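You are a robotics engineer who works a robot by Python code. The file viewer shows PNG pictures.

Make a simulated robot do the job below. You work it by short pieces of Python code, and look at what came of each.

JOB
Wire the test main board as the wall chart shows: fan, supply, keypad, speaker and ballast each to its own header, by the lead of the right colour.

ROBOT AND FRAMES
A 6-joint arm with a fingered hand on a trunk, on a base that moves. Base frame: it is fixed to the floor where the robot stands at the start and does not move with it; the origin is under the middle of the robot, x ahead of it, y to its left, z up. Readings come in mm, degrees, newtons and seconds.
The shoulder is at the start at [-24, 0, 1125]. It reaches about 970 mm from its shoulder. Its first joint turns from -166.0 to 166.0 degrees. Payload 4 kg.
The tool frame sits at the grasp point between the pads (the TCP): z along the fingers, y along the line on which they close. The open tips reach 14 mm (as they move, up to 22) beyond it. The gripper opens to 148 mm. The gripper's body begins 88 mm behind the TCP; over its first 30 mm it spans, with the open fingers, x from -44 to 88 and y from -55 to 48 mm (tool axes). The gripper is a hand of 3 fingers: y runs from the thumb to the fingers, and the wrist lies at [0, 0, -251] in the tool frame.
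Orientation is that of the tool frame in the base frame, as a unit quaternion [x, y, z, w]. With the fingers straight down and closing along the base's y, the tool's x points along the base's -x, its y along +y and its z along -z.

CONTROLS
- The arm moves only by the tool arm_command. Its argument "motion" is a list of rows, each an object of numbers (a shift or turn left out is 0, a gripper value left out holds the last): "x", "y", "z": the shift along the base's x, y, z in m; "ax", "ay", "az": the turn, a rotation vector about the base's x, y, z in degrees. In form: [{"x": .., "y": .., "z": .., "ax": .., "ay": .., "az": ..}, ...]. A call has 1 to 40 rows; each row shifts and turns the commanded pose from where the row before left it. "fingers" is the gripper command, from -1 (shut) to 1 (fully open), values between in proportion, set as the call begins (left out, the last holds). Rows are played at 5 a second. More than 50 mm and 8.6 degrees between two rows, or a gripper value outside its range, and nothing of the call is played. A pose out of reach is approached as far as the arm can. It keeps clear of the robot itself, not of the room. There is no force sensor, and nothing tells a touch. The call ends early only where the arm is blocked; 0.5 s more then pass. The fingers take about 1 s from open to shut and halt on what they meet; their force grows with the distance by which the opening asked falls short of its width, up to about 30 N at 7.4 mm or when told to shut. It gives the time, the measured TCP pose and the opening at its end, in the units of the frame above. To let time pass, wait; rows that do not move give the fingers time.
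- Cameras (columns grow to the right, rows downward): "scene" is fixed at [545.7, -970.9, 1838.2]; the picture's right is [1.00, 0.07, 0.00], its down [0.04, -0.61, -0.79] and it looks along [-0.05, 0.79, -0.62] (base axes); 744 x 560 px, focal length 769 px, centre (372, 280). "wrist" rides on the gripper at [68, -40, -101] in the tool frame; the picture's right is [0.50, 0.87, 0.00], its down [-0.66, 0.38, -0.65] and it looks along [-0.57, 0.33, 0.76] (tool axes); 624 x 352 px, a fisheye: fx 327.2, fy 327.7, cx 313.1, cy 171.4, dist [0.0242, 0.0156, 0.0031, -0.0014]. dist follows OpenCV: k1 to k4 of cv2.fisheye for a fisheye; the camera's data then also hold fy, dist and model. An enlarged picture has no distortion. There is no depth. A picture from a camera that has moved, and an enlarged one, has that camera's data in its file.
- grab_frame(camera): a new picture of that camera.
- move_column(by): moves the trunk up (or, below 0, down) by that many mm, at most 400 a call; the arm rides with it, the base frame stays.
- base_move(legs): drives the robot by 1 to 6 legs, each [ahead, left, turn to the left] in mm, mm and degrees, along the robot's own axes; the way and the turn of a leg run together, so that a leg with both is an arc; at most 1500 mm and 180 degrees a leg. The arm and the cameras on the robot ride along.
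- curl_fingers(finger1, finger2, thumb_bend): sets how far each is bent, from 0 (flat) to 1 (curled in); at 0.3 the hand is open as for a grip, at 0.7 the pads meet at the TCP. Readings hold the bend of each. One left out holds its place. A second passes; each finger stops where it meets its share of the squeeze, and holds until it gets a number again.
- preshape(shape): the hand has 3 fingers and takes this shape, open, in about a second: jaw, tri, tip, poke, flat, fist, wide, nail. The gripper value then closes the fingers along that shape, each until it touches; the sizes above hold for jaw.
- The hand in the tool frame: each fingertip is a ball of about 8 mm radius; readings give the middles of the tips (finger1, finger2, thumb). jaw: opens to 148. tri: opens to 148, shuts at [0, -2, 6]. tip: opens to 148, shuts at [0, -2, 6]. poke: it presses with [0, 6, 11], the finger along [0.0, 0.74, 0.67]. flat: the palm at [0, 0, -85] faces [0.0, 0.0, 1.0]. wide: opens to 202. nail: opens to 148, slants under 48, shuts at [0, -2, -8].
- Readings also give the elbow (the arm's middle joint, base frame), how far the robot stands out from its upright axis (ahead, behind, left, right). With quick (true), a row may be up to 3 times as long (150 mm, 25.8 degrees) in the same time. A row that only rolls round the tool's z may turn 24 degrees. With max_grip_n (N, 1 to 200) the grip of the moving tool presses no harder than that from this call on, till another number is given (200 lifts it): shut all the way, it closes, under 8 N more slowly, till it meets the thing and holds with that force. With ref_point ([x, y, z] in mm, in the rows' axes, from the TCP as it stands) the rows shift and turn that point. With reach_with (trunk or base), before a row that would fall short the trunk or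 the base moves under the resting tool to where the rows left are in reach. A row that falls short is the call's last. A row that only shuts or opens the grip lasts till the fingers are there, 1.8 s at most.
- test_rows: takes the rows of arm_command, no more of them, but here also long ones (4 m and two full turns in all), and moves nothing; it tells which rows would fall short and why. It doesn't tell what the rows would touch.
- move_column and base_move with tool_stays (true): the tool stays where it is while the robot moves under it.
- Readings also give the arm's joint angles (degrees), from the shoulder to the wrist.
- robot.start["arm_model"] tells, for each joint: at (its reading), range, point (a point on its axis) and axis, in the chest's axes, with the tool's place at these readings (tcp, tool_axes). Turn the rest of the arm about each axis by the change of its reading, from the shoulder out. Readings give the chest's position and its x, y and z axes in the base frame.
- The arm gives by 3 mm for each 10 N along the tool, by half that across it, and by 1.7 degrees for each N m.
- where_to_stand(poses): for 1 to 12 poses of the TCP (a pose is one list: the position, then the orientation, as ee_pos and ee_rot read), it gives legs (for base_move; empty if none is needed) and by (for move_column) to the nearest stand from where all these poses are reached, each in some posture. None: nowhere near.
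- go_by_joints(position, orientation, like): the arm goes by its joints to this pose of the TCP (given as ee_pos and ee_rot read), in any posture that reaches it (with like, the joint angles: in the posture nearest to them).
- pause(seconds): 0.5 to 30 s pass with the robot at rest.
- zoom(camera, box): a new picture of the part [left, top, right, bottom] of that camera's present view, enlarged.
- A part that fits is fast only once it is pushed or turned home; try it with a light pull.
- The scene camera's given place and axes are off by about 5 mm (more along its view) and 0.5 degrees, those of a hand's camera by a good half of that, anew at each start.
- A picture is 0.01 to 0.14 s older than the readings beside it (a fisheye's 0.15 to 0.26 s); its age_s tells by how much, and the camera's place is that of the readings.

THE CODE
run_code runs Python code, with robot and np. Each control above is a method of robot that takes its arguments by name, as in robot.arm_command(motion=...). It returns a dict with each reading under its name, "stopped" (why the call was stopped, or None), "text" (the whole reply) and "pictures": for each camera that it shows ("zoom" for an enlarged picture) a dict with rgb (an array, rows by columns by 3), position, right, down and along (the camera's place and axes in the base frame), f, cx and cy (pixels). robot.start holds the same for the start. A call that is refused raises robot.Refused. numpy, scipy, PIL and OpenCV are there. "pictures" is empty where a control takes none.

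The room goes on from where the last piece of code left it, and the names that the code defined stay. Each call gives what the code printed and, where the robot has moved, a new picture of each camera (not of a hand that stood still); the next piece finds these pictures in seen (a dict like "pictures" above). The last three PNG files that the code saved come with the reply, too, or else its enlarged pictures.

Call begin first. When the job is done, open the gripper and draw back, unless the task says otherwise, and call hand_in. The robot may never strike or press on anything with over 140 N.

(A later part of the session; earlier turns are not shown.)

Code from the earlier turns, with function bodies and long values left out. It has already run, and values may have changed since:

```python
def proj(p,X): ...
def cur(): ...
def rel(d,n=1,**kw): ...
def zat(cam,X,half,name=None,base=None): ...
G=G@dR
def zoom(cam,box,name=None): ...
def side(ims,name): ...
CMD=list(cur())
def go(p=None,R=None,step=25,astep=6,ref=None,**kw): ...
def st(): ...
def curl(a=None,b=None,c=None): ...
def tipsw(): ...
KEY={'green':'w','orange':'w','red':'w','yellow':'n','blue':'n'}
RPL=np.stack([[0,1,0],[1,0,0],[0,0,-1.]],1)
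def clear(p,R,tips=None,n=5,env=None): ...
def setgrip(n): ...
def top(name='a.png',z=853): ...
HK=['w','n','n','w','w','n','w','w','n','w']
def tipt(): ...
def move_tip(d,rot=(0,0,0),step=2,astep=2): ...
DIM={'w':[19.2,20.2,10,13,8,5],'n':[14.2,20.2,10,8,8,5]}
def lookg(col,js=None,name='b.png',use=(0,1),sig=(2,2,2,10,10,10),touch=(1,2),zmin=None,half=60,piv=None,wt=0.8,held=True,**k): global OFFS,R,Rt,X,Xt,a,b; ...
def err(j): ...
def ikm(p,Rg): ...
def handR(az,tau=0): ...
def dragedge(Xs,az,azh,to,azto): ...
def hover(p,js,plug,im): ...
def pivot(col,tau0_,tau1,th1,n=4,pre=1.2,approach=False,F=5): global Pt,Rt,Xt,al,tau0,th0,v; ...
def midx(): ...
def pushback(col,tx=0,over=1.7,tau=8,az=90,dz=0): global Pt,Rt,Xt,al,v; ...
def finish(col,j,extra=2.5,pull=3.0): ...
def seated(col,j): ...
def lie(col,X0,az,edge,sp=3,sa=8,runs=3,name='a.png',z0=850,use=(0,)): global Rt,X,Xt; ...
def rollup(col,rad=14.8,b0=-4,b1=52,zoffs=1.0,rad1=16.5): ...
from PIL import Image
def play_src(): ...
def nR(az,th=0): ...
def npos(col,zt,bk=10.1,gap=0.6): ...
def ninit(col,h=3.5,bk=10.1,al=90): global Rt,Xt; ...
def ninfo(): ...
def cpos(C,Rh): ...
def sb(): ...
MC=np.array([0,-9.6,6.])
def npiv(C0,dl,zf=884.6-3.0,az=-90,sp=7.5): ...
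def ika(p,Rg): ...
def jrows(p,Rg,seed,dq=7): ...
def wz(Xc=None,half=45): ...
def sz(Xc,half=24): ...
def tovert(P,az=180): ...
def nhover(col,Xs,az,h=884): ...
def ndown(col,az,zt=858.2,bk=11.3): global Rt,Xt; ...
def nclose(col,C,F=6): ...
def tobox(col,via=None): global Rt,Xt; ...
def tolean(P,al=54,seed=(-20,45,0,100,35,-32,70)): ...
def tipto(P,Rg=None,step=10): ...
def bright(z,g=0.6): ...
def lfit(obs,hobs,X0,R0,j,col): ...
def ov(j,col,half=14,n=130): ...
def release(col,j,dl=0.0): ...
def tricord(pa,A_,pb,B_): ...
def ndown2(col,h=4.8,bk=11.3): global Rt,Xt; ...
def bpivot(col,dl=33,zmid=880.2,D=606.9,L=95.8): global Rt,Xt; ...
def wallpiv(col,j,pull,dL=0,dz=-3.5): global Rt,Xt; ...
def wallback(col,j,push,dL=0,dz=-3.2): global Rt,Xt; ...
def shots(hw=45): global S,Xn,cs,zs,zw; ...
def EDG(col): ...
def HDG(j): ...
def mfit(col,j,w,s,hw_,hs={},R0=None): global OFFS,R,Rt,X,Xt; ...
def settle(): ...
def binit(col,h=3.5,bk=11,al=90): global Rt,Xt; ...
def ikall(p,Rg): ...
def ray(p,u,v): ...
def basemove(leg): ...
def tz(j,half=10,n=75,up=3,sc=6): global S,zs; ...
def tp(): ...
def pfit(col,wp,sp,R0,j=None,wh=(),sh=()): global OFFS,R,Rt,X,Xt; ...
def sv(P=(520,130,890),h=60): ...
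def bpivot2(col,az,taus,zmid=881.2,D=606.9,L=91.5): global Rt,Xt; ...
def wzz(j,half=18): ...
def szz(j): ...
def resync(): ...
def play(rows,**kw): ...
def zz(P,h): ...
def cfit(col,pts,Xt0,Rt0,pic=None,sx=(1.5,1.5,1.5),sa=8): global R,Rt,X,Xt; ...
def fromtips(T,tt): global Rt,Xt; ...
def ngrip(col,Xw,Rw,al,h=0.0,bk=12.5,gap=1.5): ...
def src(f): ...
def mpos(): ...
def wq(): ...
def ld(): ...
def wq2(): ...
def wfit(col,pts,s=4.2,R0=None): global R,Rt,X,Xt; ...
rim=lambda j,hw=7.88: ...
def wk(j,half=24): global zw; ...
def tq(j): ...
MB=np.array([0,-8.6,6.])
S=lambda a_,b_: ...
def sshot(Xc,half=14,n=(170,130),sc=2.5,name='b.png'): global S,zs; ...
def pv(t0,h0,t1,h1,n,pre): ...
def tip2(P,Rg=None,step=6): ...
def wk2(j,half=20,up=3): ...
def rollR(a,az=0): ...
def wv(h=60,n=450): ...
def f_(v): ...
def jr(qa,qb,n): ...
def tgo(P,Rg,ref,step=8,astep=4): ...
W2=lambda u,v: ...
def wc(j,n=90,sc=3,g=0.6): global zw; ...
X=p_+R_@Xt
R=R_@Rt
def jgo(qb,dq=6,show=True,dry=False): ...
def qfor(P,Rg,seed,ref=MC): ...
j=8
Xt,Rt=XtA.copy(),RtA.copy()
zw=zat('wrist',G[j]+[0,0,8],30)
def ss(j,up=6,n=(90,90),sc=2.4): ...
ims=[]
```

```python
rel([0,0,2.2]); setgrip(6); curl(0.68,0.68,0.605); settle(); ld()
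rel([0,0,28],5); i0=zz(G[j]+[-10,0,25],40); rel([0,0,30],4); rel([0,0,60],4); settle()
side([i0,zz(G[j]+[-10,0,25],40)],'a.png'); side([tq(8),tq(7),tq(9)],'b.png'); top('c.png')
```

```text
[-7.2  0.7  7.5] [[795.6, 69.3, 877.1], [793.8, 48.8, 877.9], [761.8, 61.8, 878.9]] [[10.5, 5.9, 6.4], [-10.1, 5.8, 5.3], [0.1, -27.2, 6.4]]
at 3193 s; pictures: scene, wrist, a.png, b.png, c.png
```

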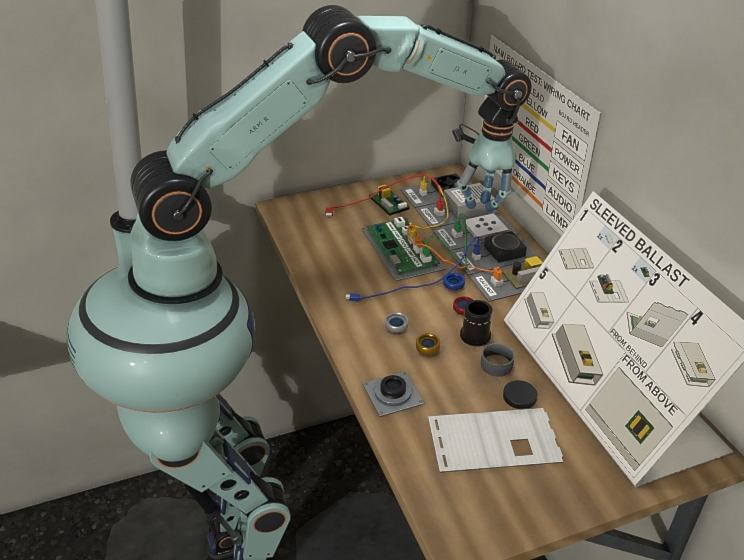

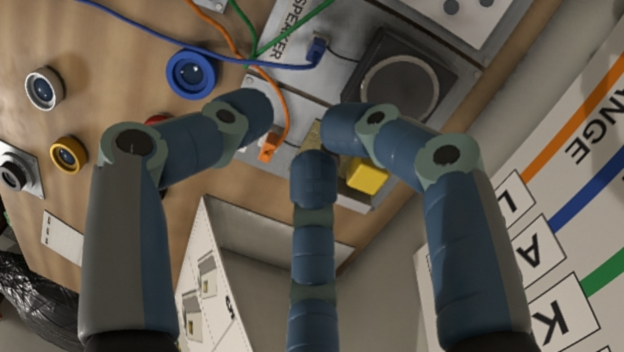

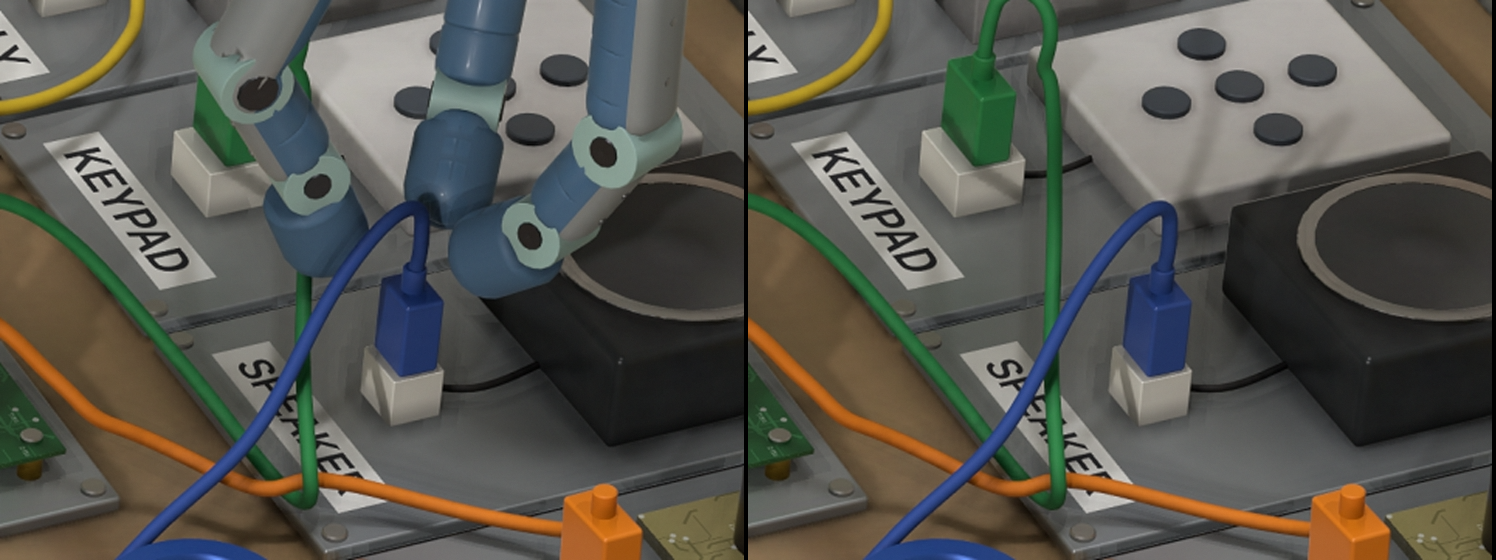

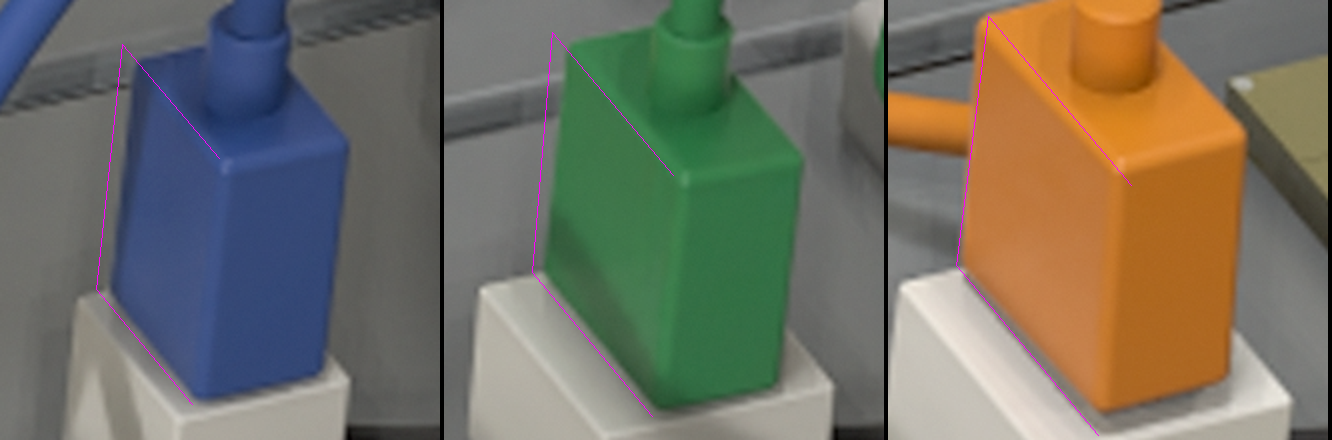

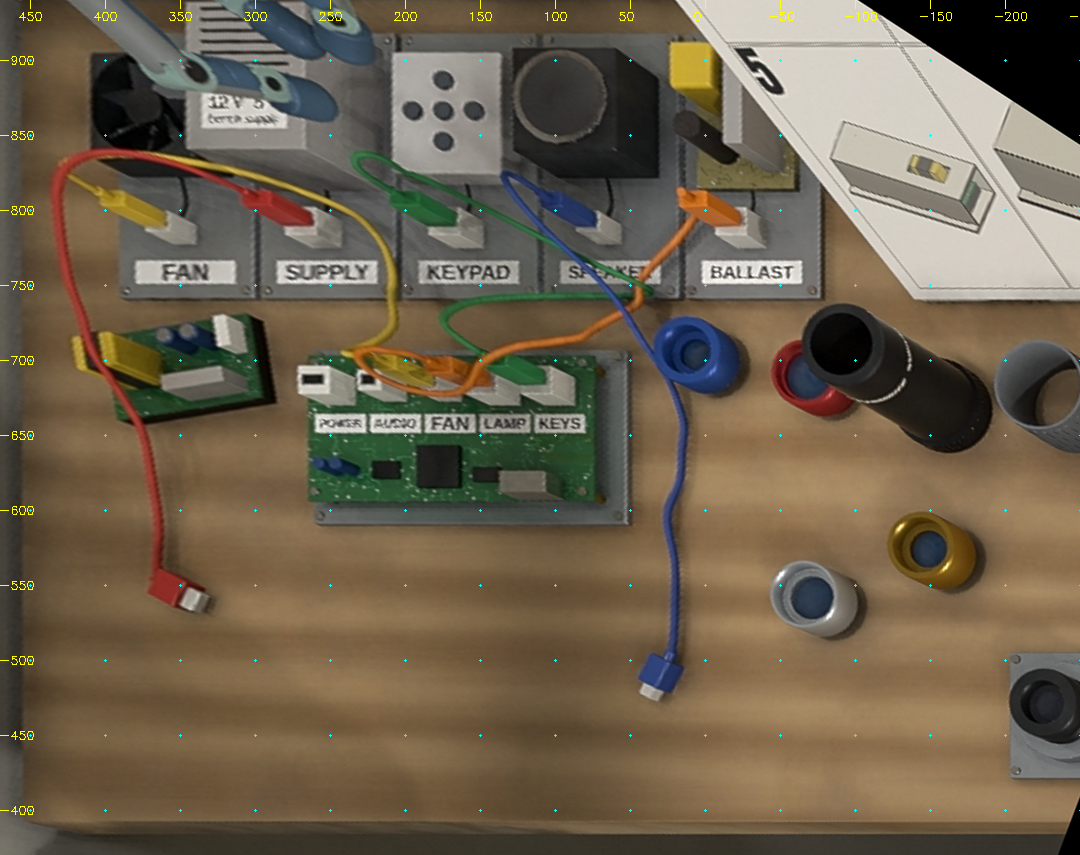

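```python
print(ikm(np.array([490,27,865.]),handR(167,0)))
go([640,50,1010],handR(225,0),ref=MB,step=20,astep=8); go([510,30,960],handR(167,0),ref=MB,step=20,astep=8)
setgrip(8); curl(0.66,0.66,0.57); curl(0.70,0.70,0.57); setgrip(6)
nhover('blue',np.array([481,30,855]),167,h=888); settle(); st()
X0,az=lie('blue',[481,30],167,False)
```

```text
[[3.0, 26.0, 0.0, 139.0, 2.0, 9.0, 97.0]]
t 3201.6 p [485.4  11.6 896.1] -cmd [-7.8  1.7  7.3] [0.5 0.2 0.6] q [6.5, 20.2, 0.0, 140.3, 5.1, 14.1, 90.4] tips [[7.2, 4.0, 6.1], [-8.3, 3.9, 7.7], [0.6, -33.7, 6.1]] [0.7, 0.69, 0.56]
gfit [(145.5, 0.0, 0.0), (145.4, 0.0, 0.1), (145.3, 0.0, 0.1)] (224.2, 228.0, array([77.8]))
plug [480.7  32.9 854.3] nose [-0.884, 0.467, 0.022] wid [0.467, 0.884, -0.031] offs [0. 0. 0.]
alpha 93.4 nx -74.5 tips in plug [[-20.2, -35.7, -21.4], [-24.1, -33.7, -6.4], [14.4, -36.8, -4.9]]
az 152.1 X [481.1  33.  855.2] in tool [ -8.5 -20.1  41.4] tool-cmd [-7.9  1.3  7.6]
at 3202 s; pictures: scene, wrist, a.png
```

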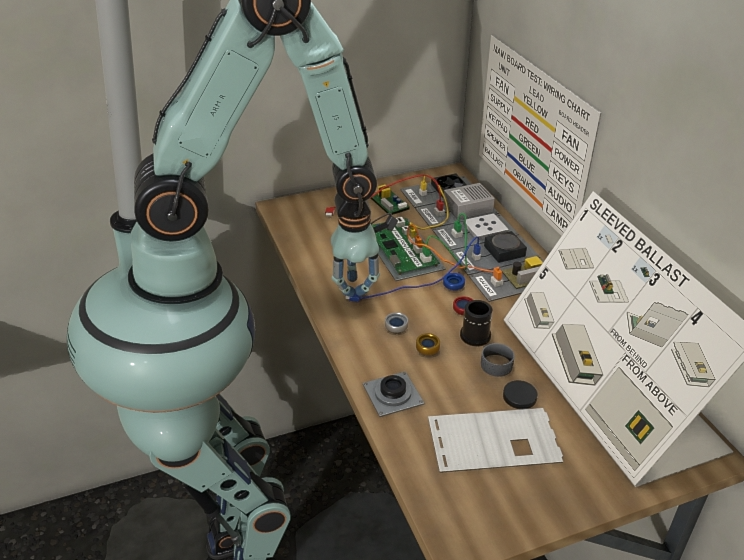

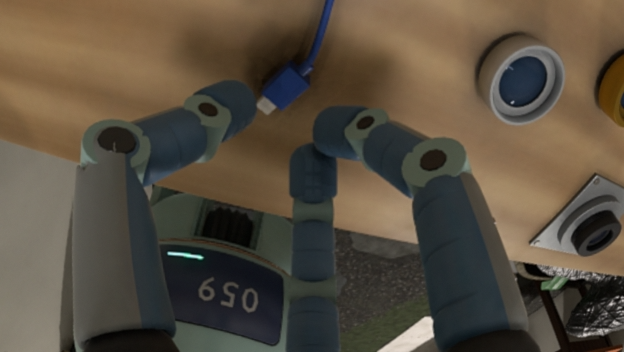

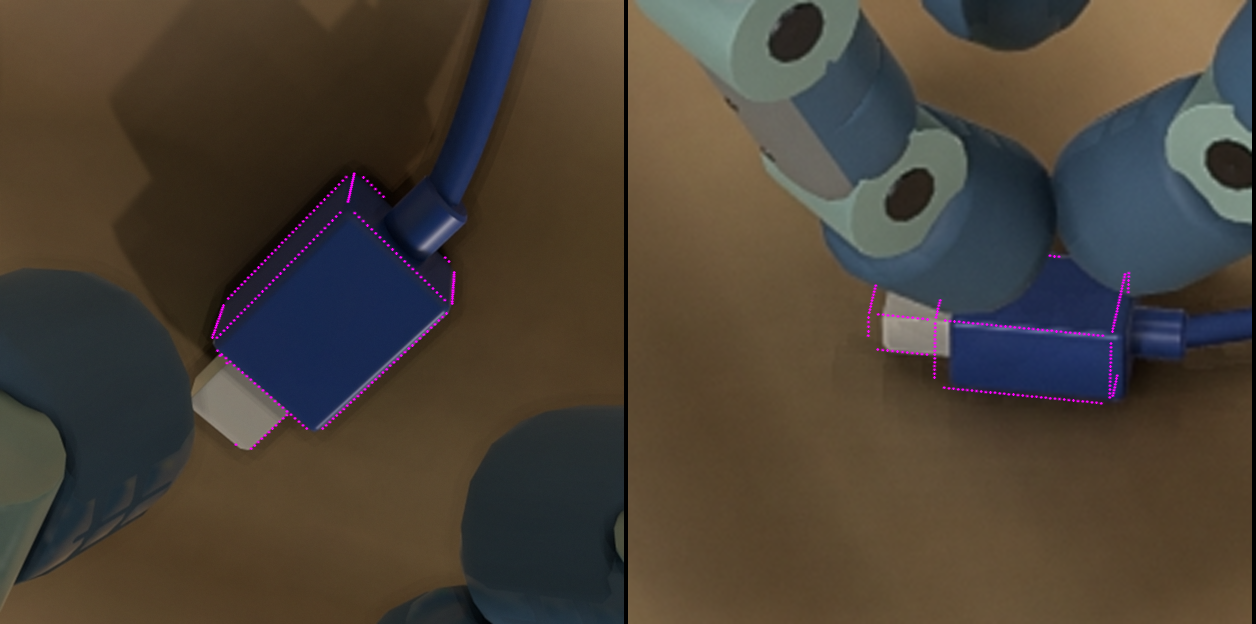

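```python
C=ndown2('blue',h=4.4,bk=11.0); settle(); ld()
rel(-CMD[1][:,1]*1.2); curl(0.70,0.70,0.75); settle(); ld(); i0=wv()
rel([0,0,4],2); rel([0,0,8],2); settle(); ld(); side([i0,wv()],'a.png')
```

```text
C [499.1  26.1 851.7] 151.52676140347094 -0.897757910447812 [('f2.0', 'table', -3.2), ('f1.0', 'table', -1.9), ('f3.0', 'table', -1.8)]
[[7.2, 4.0, 6.1], [-8.0, 3.8, 5.5], [0.5, -27.7, 5.6]] [860.  860.8 860.8]
[-7.5  0.1  8.3] [[490.0, 8.1, 859.8], [477.2, 14.8, 860.6], [499.0, 39.2, 860.6]] [[7.2, 4.0, 6.1], [-7.3, 4.0, 5.5], [0.5, -27.7, 5.6]]
[-7.3  0.5  7.8] [[490.8, 9.5, 859.3], [478.6, 16.6, 859.3], [497.1, 37.9, 858.9]] [[7.2, 4.0, 6.1], [-6.9, 3.4, 6.3], [-0.6, -24.1, 6.8]]
[-7.6  0.6  7.5] [[490.2, 9.7, 870.0], [477.6, 17.6, 870.6], [497.4, 37.0, 869.8]] [[6.9, 4.0, 7.1], [-7.9, 3.0, 6.7], [0.5, -23.4, 7.6]]
at 3210 s; pictures: scene, wrist, a.png
```

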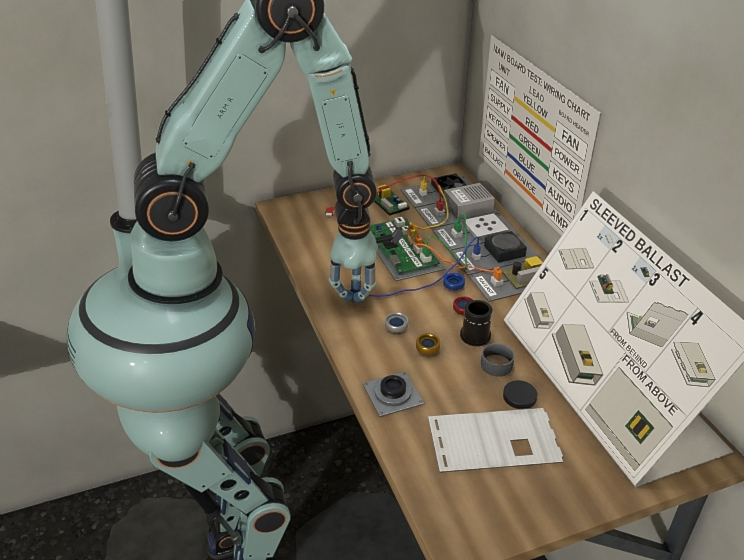

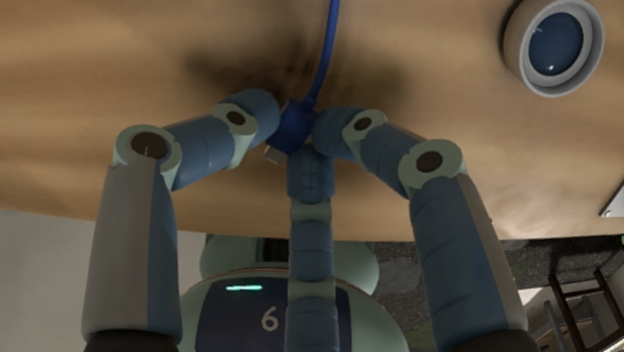

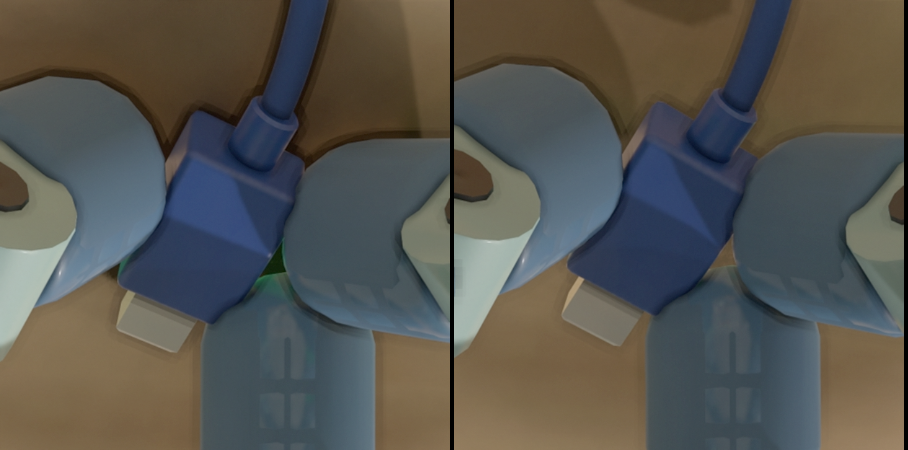

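```python
setgrip(9); curl(None,None,0.75); ld()
go([530,35,915],handR(160,0),ref=MC,step=10); go([575,50,985],handR(195,0),ref=MC,step=10,astep=4); i0=zoom('scene',[320,150,540,330])['rgb']
go([600,90,985],handR(250,0),ref=MC,step=10,astep=5); go([612,94,935],handR(270,0),ref=MC,step=8,astep=4); settle(); ld()
side([i0,zoom('scene',[320,150,540,330])['rgb']],'a.png'); Image.fromarray(wv()).save('b.png')
```

```text
[-7.4  0.6  7.5] [[490.1, 10.0, 870.9], [477.4, 17.7, 871.9], [496.6, 35.5, 869.8]] [[6.6, 3.9, 6.2], [-8.3, 3.1, 5.4], [0.4, -21.6, 7.6]]
[-6.6  0.9  9.3] [[618.9, 101.5, 944.0], [618.1, 86.6, 944.9], [593.3, 95.3, 942.9]] [[6.6, 3.9, 6.2], [-8.3, 3.1, 5.4], [0.4, -21.6, 7.6]]
at 3221 s; pictures: scene, wrist, a.png, b.png
```

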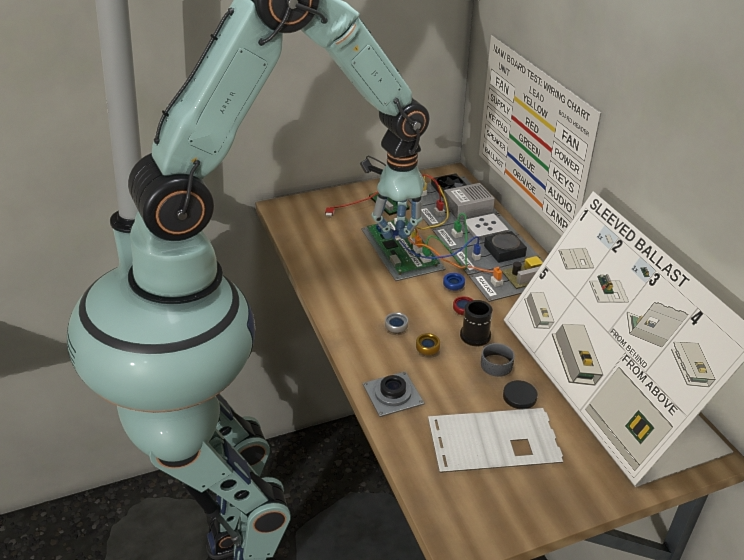

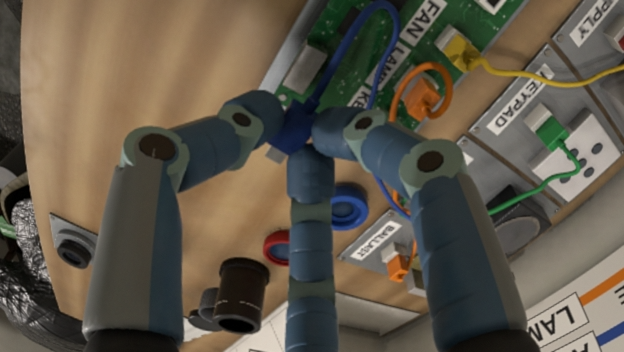

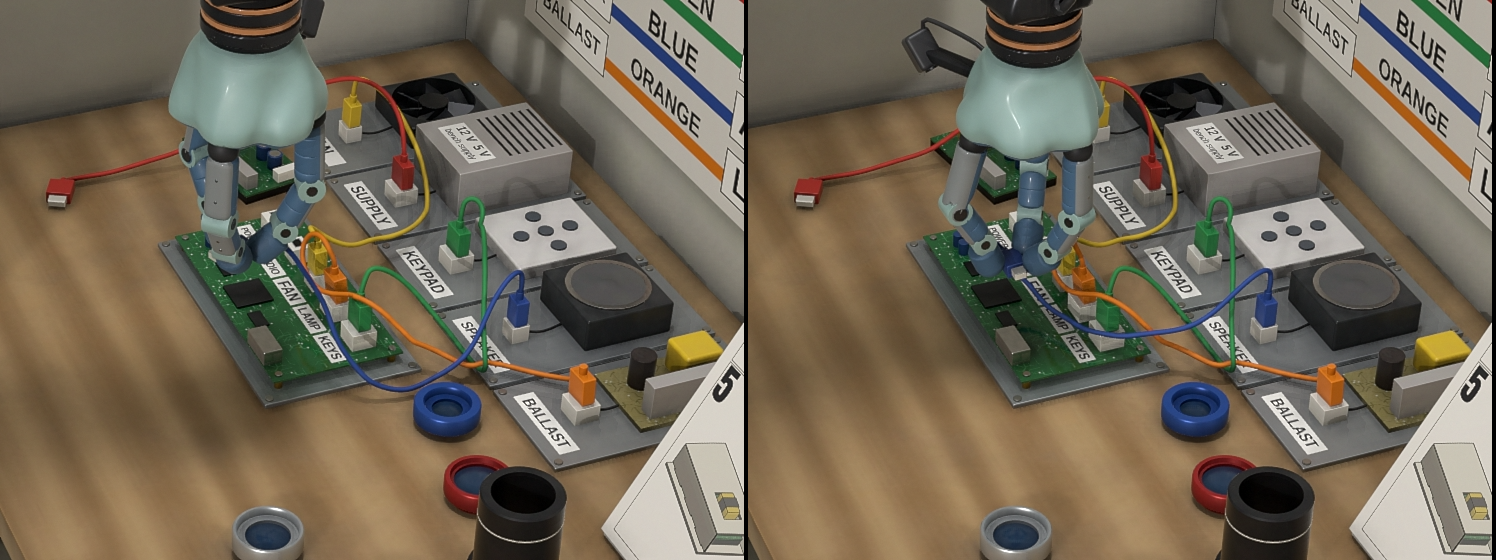

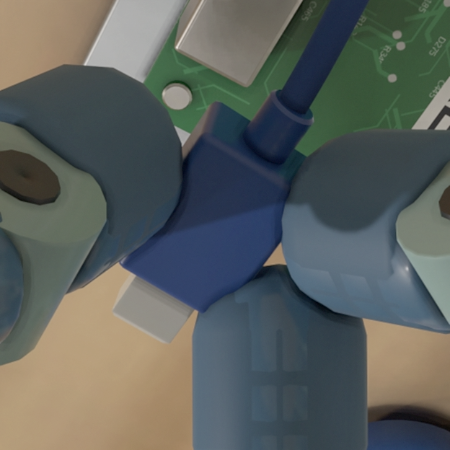

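```python
col='blue'; ninit('blue',h=5.0,bk=11.0); Xt=Xt+np.array([0,0.5,0.5]); O3=cur()[0]-CMD[0]
Cc=Xt-10.1*Rt[:,2]; go(np.array([606.5,95.8,905])-O3,handR(-90,0),ref=Cc,step=8); go(np.array([606.5,95.8,891])-O3,handR(-90,0),ref=Cc,step=5); settle()
lookg('blue',sig=(1.2,1.5,2,4,4,4),runs=2); ninfo(); st()
```

```text
gfit [(197.5, 0.0, 0.0), (194.0, 0.1, 3.7)] (428.1, 402.0, array([29.7, 49. ]))
plug [604.2  85.9 889.8] nose [-0.004, -0.999, 0.035] wid [-0.997, 0.001, -0.075] offs [0.7 0.  0.4]
alpha 170.9 nx -88.1 tips in plug [[-14.5, -4.5, -17.6], [-13.8, -4.9, -2.6], [11.0, -5.1, -11.3]]
tips in plug (nominal) [[-15.3, -4.7, -18.5], [-15.4, -4.2, -3.4], [10.9, -6.2, -10.8]] alpha 91.8 x in tool [ 0.  -1.   0.1]
t 3224.2 p [614.9  97.1 900.7] -cmd [-7.3  1.3  7.5] [-0.1  0.6  0. ] q [-7.0, 29.9, 0.0, 115.6, -1.6, 29.5, 7.7] tips [[6.6, 3.9, 6.2], [-8.3, 3.1, 5.4], [0.4, -21.6, 7.6]] [0.7, 0.69, 0.65]
at 3224 s; pictures: scene, wrist, b.png
```

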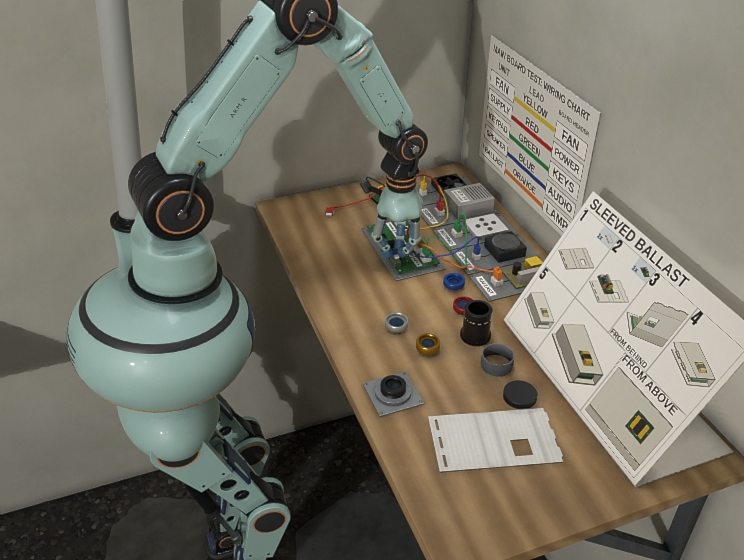

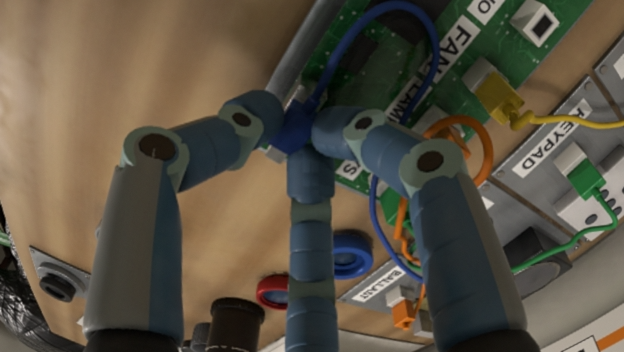

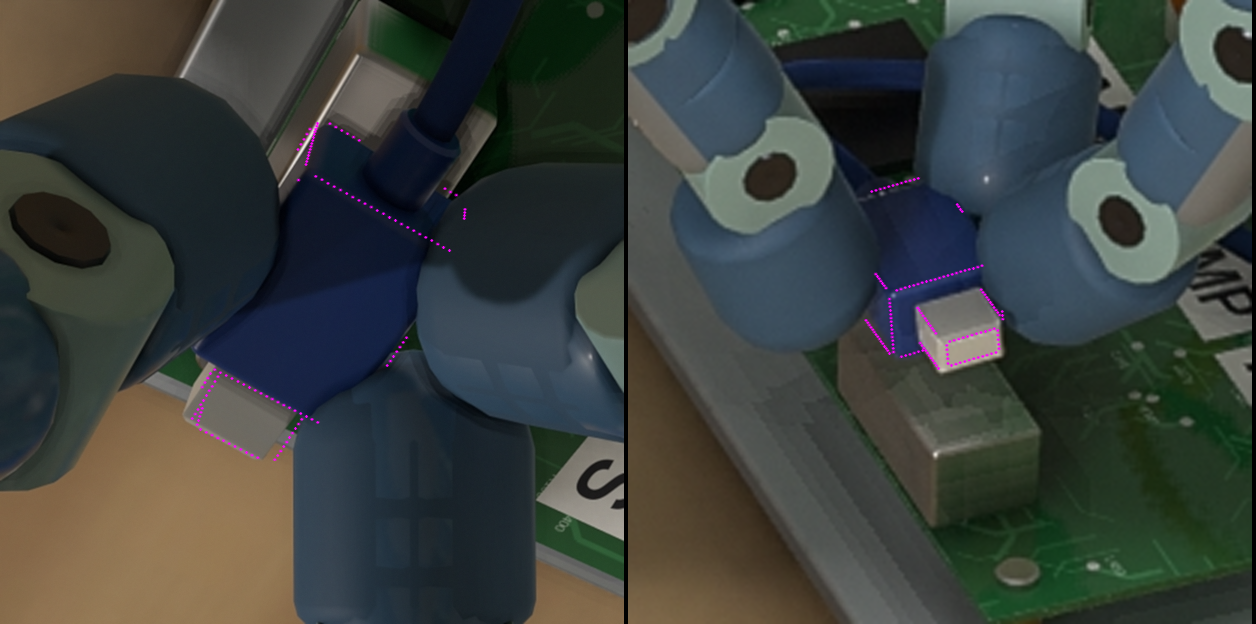

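```python
def pivot3(col,dl=32,zmid=881.2,az=-90,L=95.8,D=606.9):
    Cc=X-10.1*R[:,2]; hw=DIM[KEY[col]][0]/2; mc=np.array([0,-2.5-hw+1,6.]); zt=tipsw()[:,2].mean(); dz=zt-(CMD[0]+CMD[1]@mc)[2]; print(Cc,zt,dz)
    rel([D-Cc[0],L-Cc[1],-3],2); C0=CMD[0]+CMD[1]@mc
    zf=zmid-dz+7.5*np.sin(np.radians(dl)); ims=[]
    for d_ in (0,dl/2,dl):
        go([C0[0],C0[1],zf-7.5*np.sin(np.radians(d_))],handR(az,-d_),ref=mc,step=3,astep=5)
        if d_==0: setgrip(6)
        settle(); ld(); ims+=[sb()]
    side(ims,'a.png'); ninit(col,h=0.8,al=90-dl,bk=11); lookg(col,sig=(1.5,1.5,2,5,4,4),runs=2); ninfo(); st()
pivot3('blue')
```

```text
[604.2  96.  889.4] 894.3527668868433 7.15276688684321
[-5.5  0.8  6.6] [[624.8, 104.1, 883.5], [625.4, 89.5, 884.6], [598.6, 96.7, 882.8]] [[7.6, 5.5, 7.0], [-7.0, 6.1, 5.9], [0.2, -20.7, 8.0]]
[-6.7  1.5  8.2] [[622.8, 103.7, 881.8], [623.5, 90.4, 884.4], [597.4, 96.7, 882.4]] [[6.9, 4.7, 6.4], [-6.6, 5.3, 7.5], [0.2, -20.7, 8.0]]
[-7.7  2.4  8. ] [[621.8, 103.7, 878.0], [622.5, 91.7, 884.2], [596.5, 97.2, 880.4]] [[6.9, 4.7, 6.4], [-6.6, 5.3, 7.5], [0.2, -20.7, 8.0]]
gfit [(228.4, 0.0, 0.0), (227.0, 0.1, 0.2)] (403.1, 389.8, array([43.8, 68.1]))
plug [608.9  86.  880. ] nose [0.03, -0.999, -0.014] wid [-1.0, -0.03, -0.003] offs [0.6 0.  0.3]
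alpha -3.1 nx -57.4 tips in plug [[-14.0, 2.3, -16.8], [-14.3, -4.1, -4.8], [11.5, -0.2, -11.1]]
tips in plug (nominal) [[-14.1, 2.3, -17.6], [-13.8, -5.9, -4.8], [11.5, -1.6, -11.7]] alpha 57.4 x in tool [-0. -1.  0.]
t 3230.3 p [617.2 101.2 887.1] -cmd [-7.7  2.4  8. ] [0.2 0.4 0.1] q [-22.9, 40.0, 0.0, 107.5, -42.6, 49.9, 56.9] tips [[6.9, 4.7, 6.4], [-6.6, 5.3, 7.5], [0.2, -20.7, 8.0]] [0.7, 0.69, 0.65]
at 3230 s; pictures: scene, wrist, a.png, b.png
```

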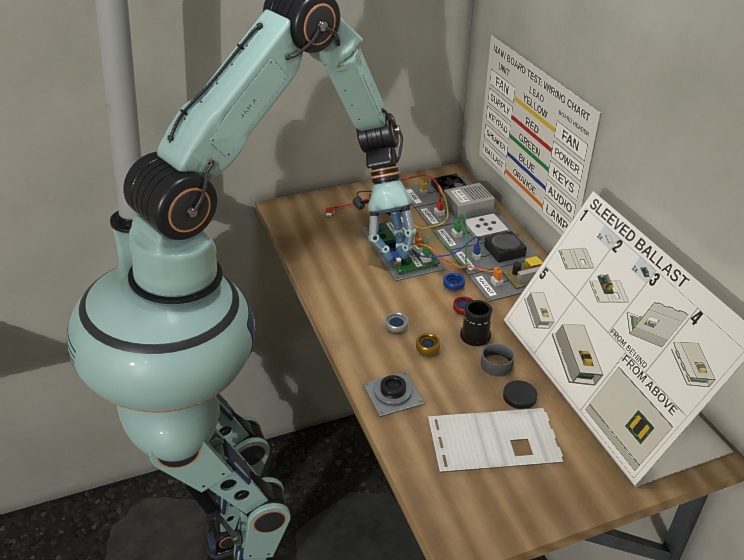

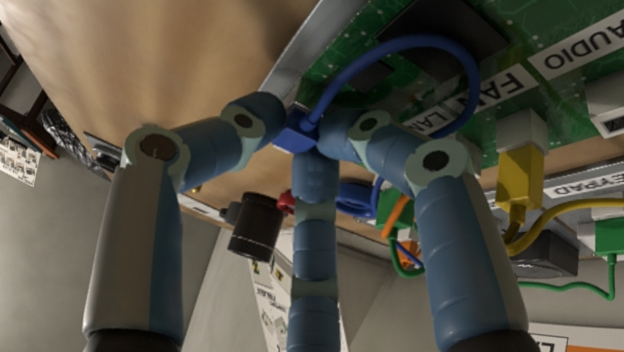

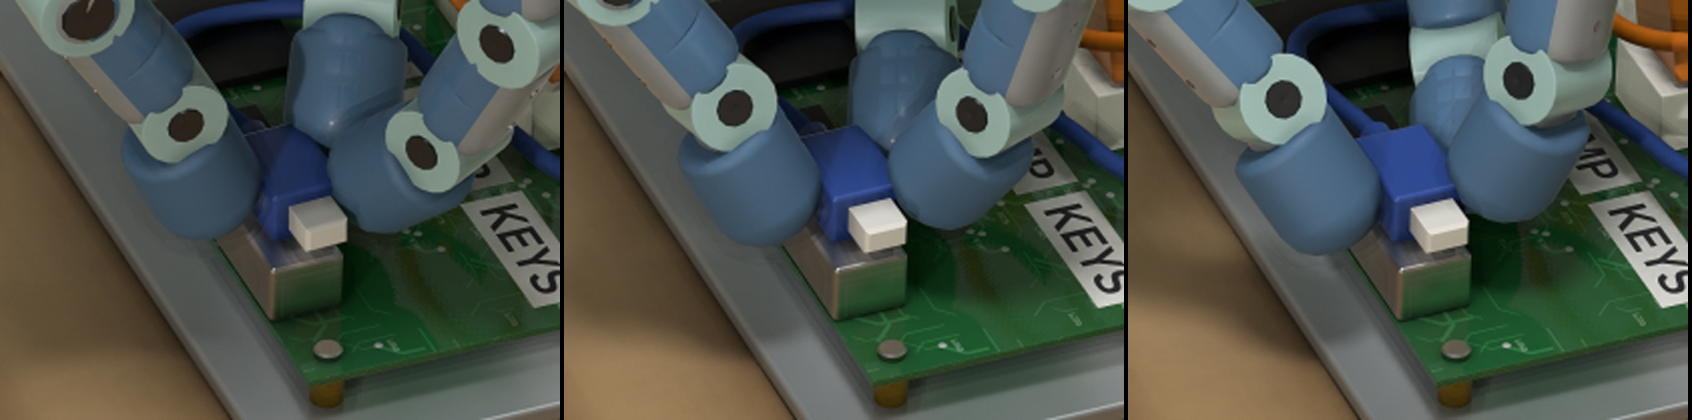

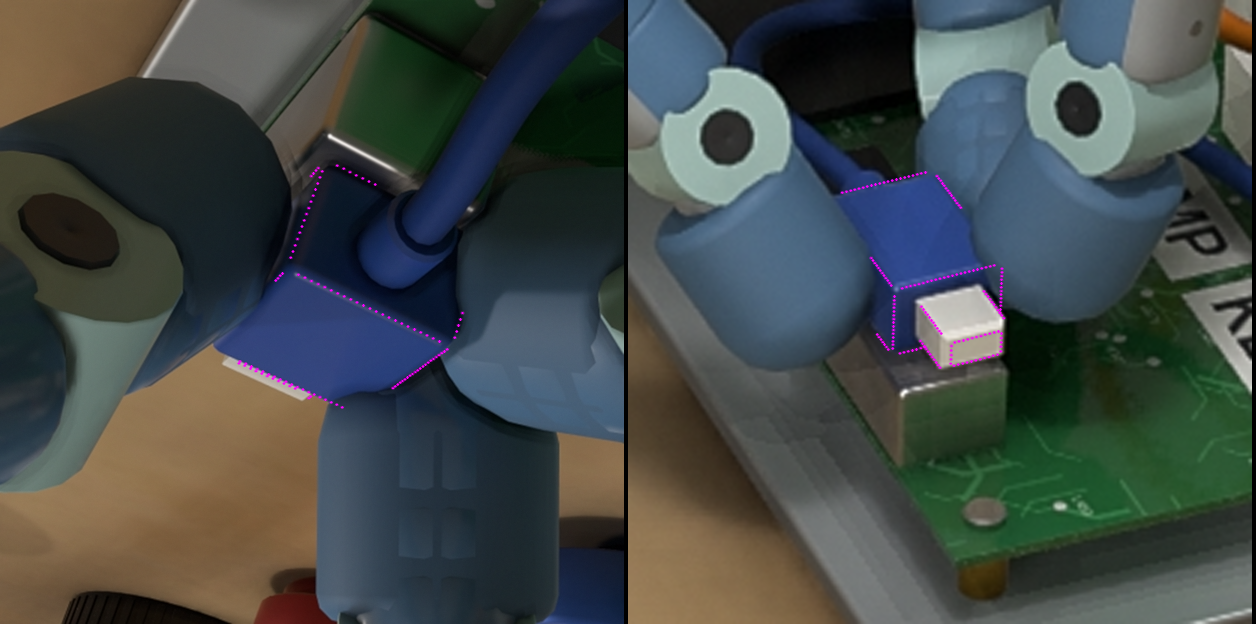

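```python
setgrip(13); curl(None,None,0.75); settle(); ld()
rel([0,0,6],3); rel([0,0,8],2); settle(); lookg(col,sig=(1.2,1.2,1.5,4,4,4),runs=2); ninfo(); XtB,RtB=Xt.copy(),Rt.copy()
rel([-3,0,35],3)
go([600,95,985],handR(-90,0),ref=MC,step=12,astep=5); go([615,110,1070],handR(215,0),ref=MC,step=12,astep=6); i0=zoom('scene',[320,100,560,300])['rgb']
go([680,170,1090],handR(180,0),ref=MC,step=12,astep=6); settle(); st()
side([i0,zoom('scene',[320,100,560,300])['rgb']],'a.png')
```

```text
[-7.7  2.   8.3] [[624.7, 103.4, 878.4], [624.7, 91.2, 884.8], [598.1, 96.8, 880.4]] [[6.9, 7.5, 6.3], [-6.8, 7.5, 7.2], [0.4, -19.1, 8.2]]
gfit [(225.5, 0.0, 0.0), (223.4, 0.1, 0.4)] (383.1, 370.4, array([46.4, 68.5]))
plug [611.1  86.  893.3] nose [0.017, -1.0, -0.012] wid [-1.0, -0.017, -0.016] offs [0.4 0.  0.3]
alpha -1.8 nx -57.5 tips in plug [[-14.9, 2.0, -16.8], [-14.8, -4.6, -4.8], [11.8, -0.5, -10.7]]
tips in plug (nominal) [[-12.1, 2.1, -17.6], [-12.1, -6.1, -4.8], [11.7, -2.1, -11.3]] alpha 57.5 x in tool [-0. -1.  0.]
t 3242.0 p [ 672.   160.8 1102.8] -cmd [-8.   0.4  6.8] [0.5 0.1 0.7] q [-13.7, 18.9, 0.0, 92.9, -1.0, 62.9, 102.9] tips [[6.9, 7.5, 6.3], [-6.8, 7.5, 7.2], [0.4, -19.1, 8.2]] [0.69, 0.69, 0.66]
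at 3242 s; pictures: scene, wrist, b.png, a.png
```

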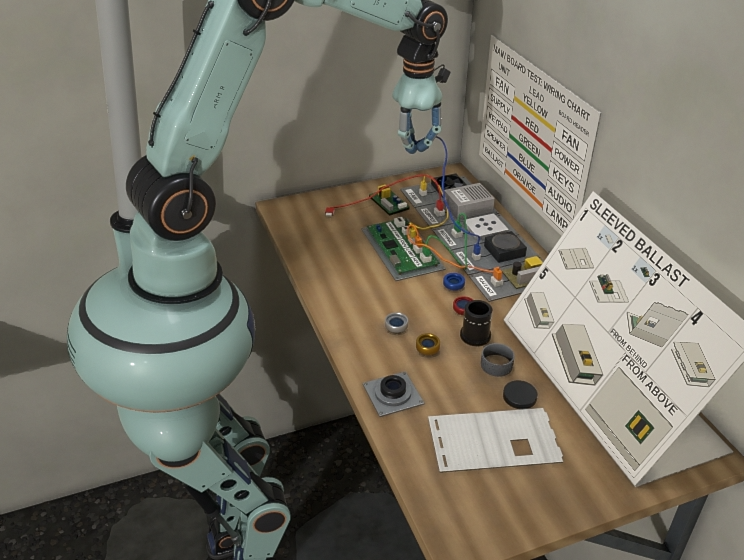

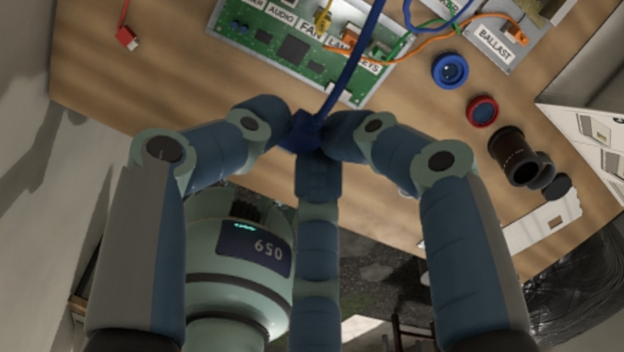

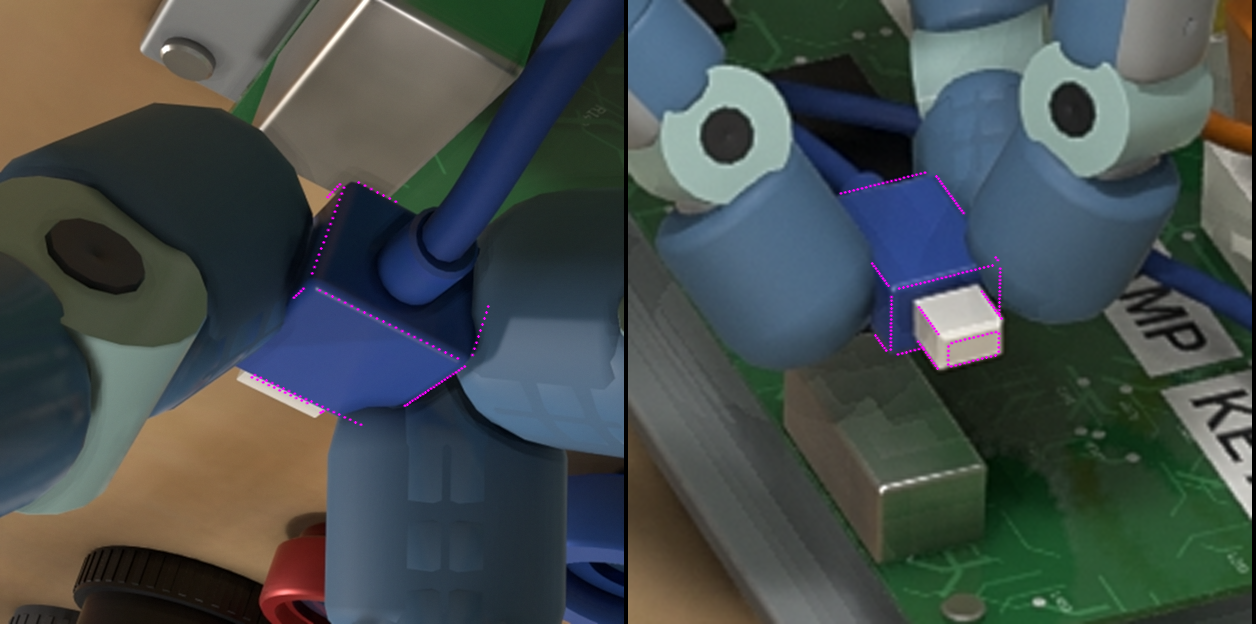

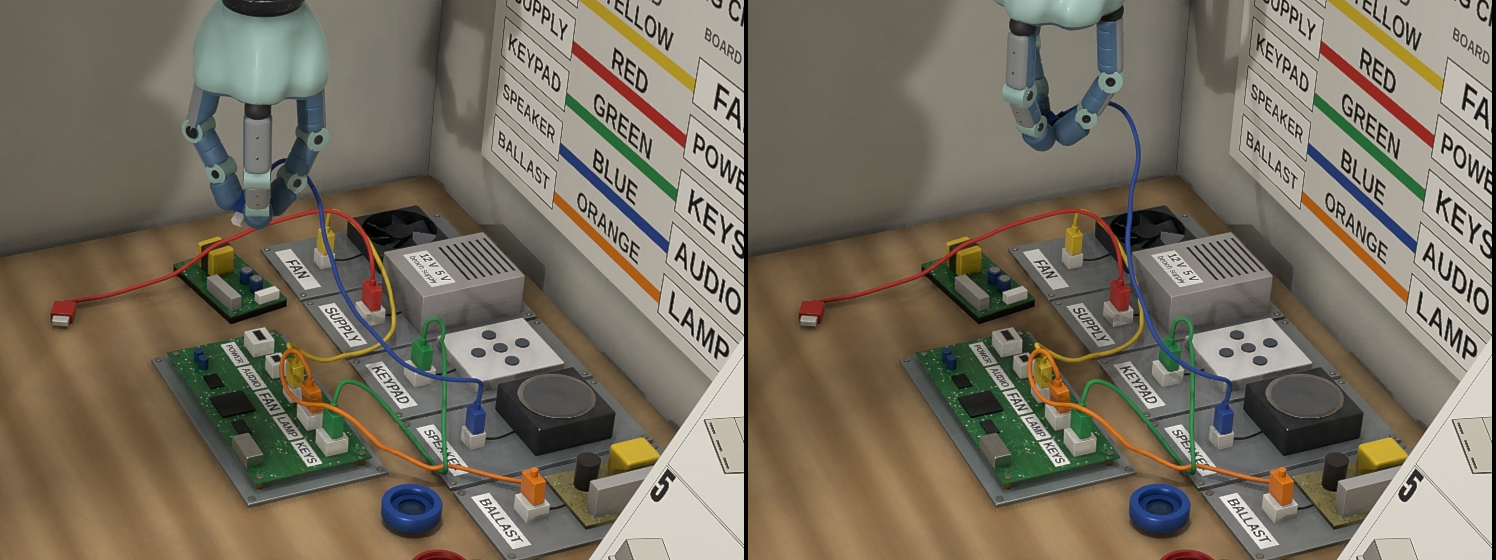

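```python
go([680,150,1030],handR(180,0),ref=MC,step=12); settle()
Rg=RPL@Rt.T; qb=qfor([680,170,1010],Rg,[-20,25,0,130,20,-45,90]); print(qb)
ok=jgo(qb); print(ok); settle(); st()
```

```text
[-20.3  19.9   0.  141.3  22.7 -45.5  82.8]
path [[672.0, 144.0, 1043.0], [686.0, 177.0, 1009.0], [695.0, 197.0, 990.0], [698.0, 200.0, 985.0], [692.0, 187.0, 992.0], [675.0, 160.0, 1013.0]]
True
t 3249.1 p [ 676.5  158.2 1013.8] -cmd [-7.1  1.5  7.4] [-0.   0.1  0.3] q [-20.5, 19.8, 0.0, 141.4, 23.1, -45.7, 83.0] tips [[7.1, 8.1, 5.5], [-6.8, 7.5, 7.2], [0.4, -19.1, 8.2]] [0.69, 0.69, 0.66]
at 3249 s; pictures: scene, wrist
```

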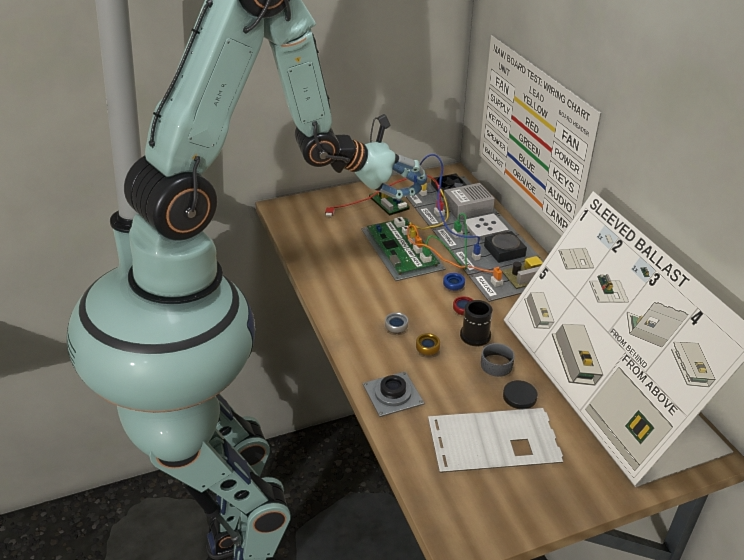

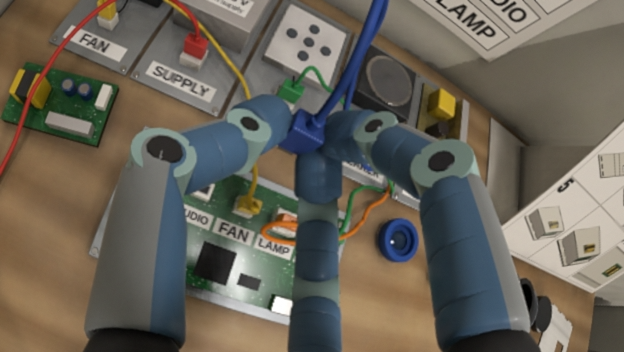

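```python
j=1; O3=cur()[0]-CMD[0]; print(clear(G[j]+[0,0,-4]-Rg@tipt(),Rg,n=5))
tip2(G[1]+[0,3,50],Rg,step=8); settle(); O3=cur()[0]-CMD[0]; tip2(G[1]+[0,0,11],Rg,step=5); settle(); st()
p_,R_=cur(); X=p_+R_@Xt; R=R_@Rt; Xn=X.copy(); print(err(1))
def close2(j,hw):
    global zw
    zw=zat('wrist',X-4*R[:,2],46); im=np.array(Image.fromarray(bright(zw,0.6)).resize((1248,1248),Image.BICUBIC)); Image.fromarray(im[200:1100,100:1200]).save('a.png')
    b=DIM[HK[j]]
    for P in ([b[0]/2,5,-20.2],[b[0]/2,-5,-20.2],[-b[0]/2,-5,-20.2],[b[0]/2,-5,0],[-b[3]/2,-2.5,8],[b[3]/2,-2.5,8]): print(P,proj(zw,X+R@np.array(P))[0]*2-[100,200])
    print([(proj(zw,P)[0]*2-[100,200]).round() for P in rim(j,hw)])
close2(1,5.38); zoom('scene',[340,150,520,290],'b.png');
```

```text
[('f2.0', 'h1', 3.0), ('f2.0', 'p2', 3.3), ('f1.0', 'p2', 3.5), ('f2.0', 'h2', 4.0), ('f2.1', 'pcb', 5.7)]
t 3254.3 p [665.1 183.1 912.5] -cmd [-6.8  2.1  8.2] [-0.2  0.1  0.6] q [-24.0, 39.1, 0.0, 138.5, 21.7, -60.9, 89.5] tips [[7.1, 8.1, 5.5], [-6.8, 7.5, 7.2], [0.4, -19.1, 8.2]] [0.69, 0.69, 0.66]
(array([-0.2, -0.5, 12.7]), array([-0.2,  0.1,  0.6]))
[7.1, 5, -20.2] [559.9  12.1]
[7.1, -5, -20.2] [447.5 311.4]
[-7.1, -5, -20.2] [890.6 529.2]
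[7.1, -5, 0] [233.6 518.6]
[-4.0, -2.5, 8] [482.8 658.3]
[4.0, -2.5, 8] [272.5 560.4]
[array([377., 777.]), array([445., 596.]), array([186., 471.]), array([112., 653.])]
at 3254 s; pictures: scene, wrist, a.png, b.png
```

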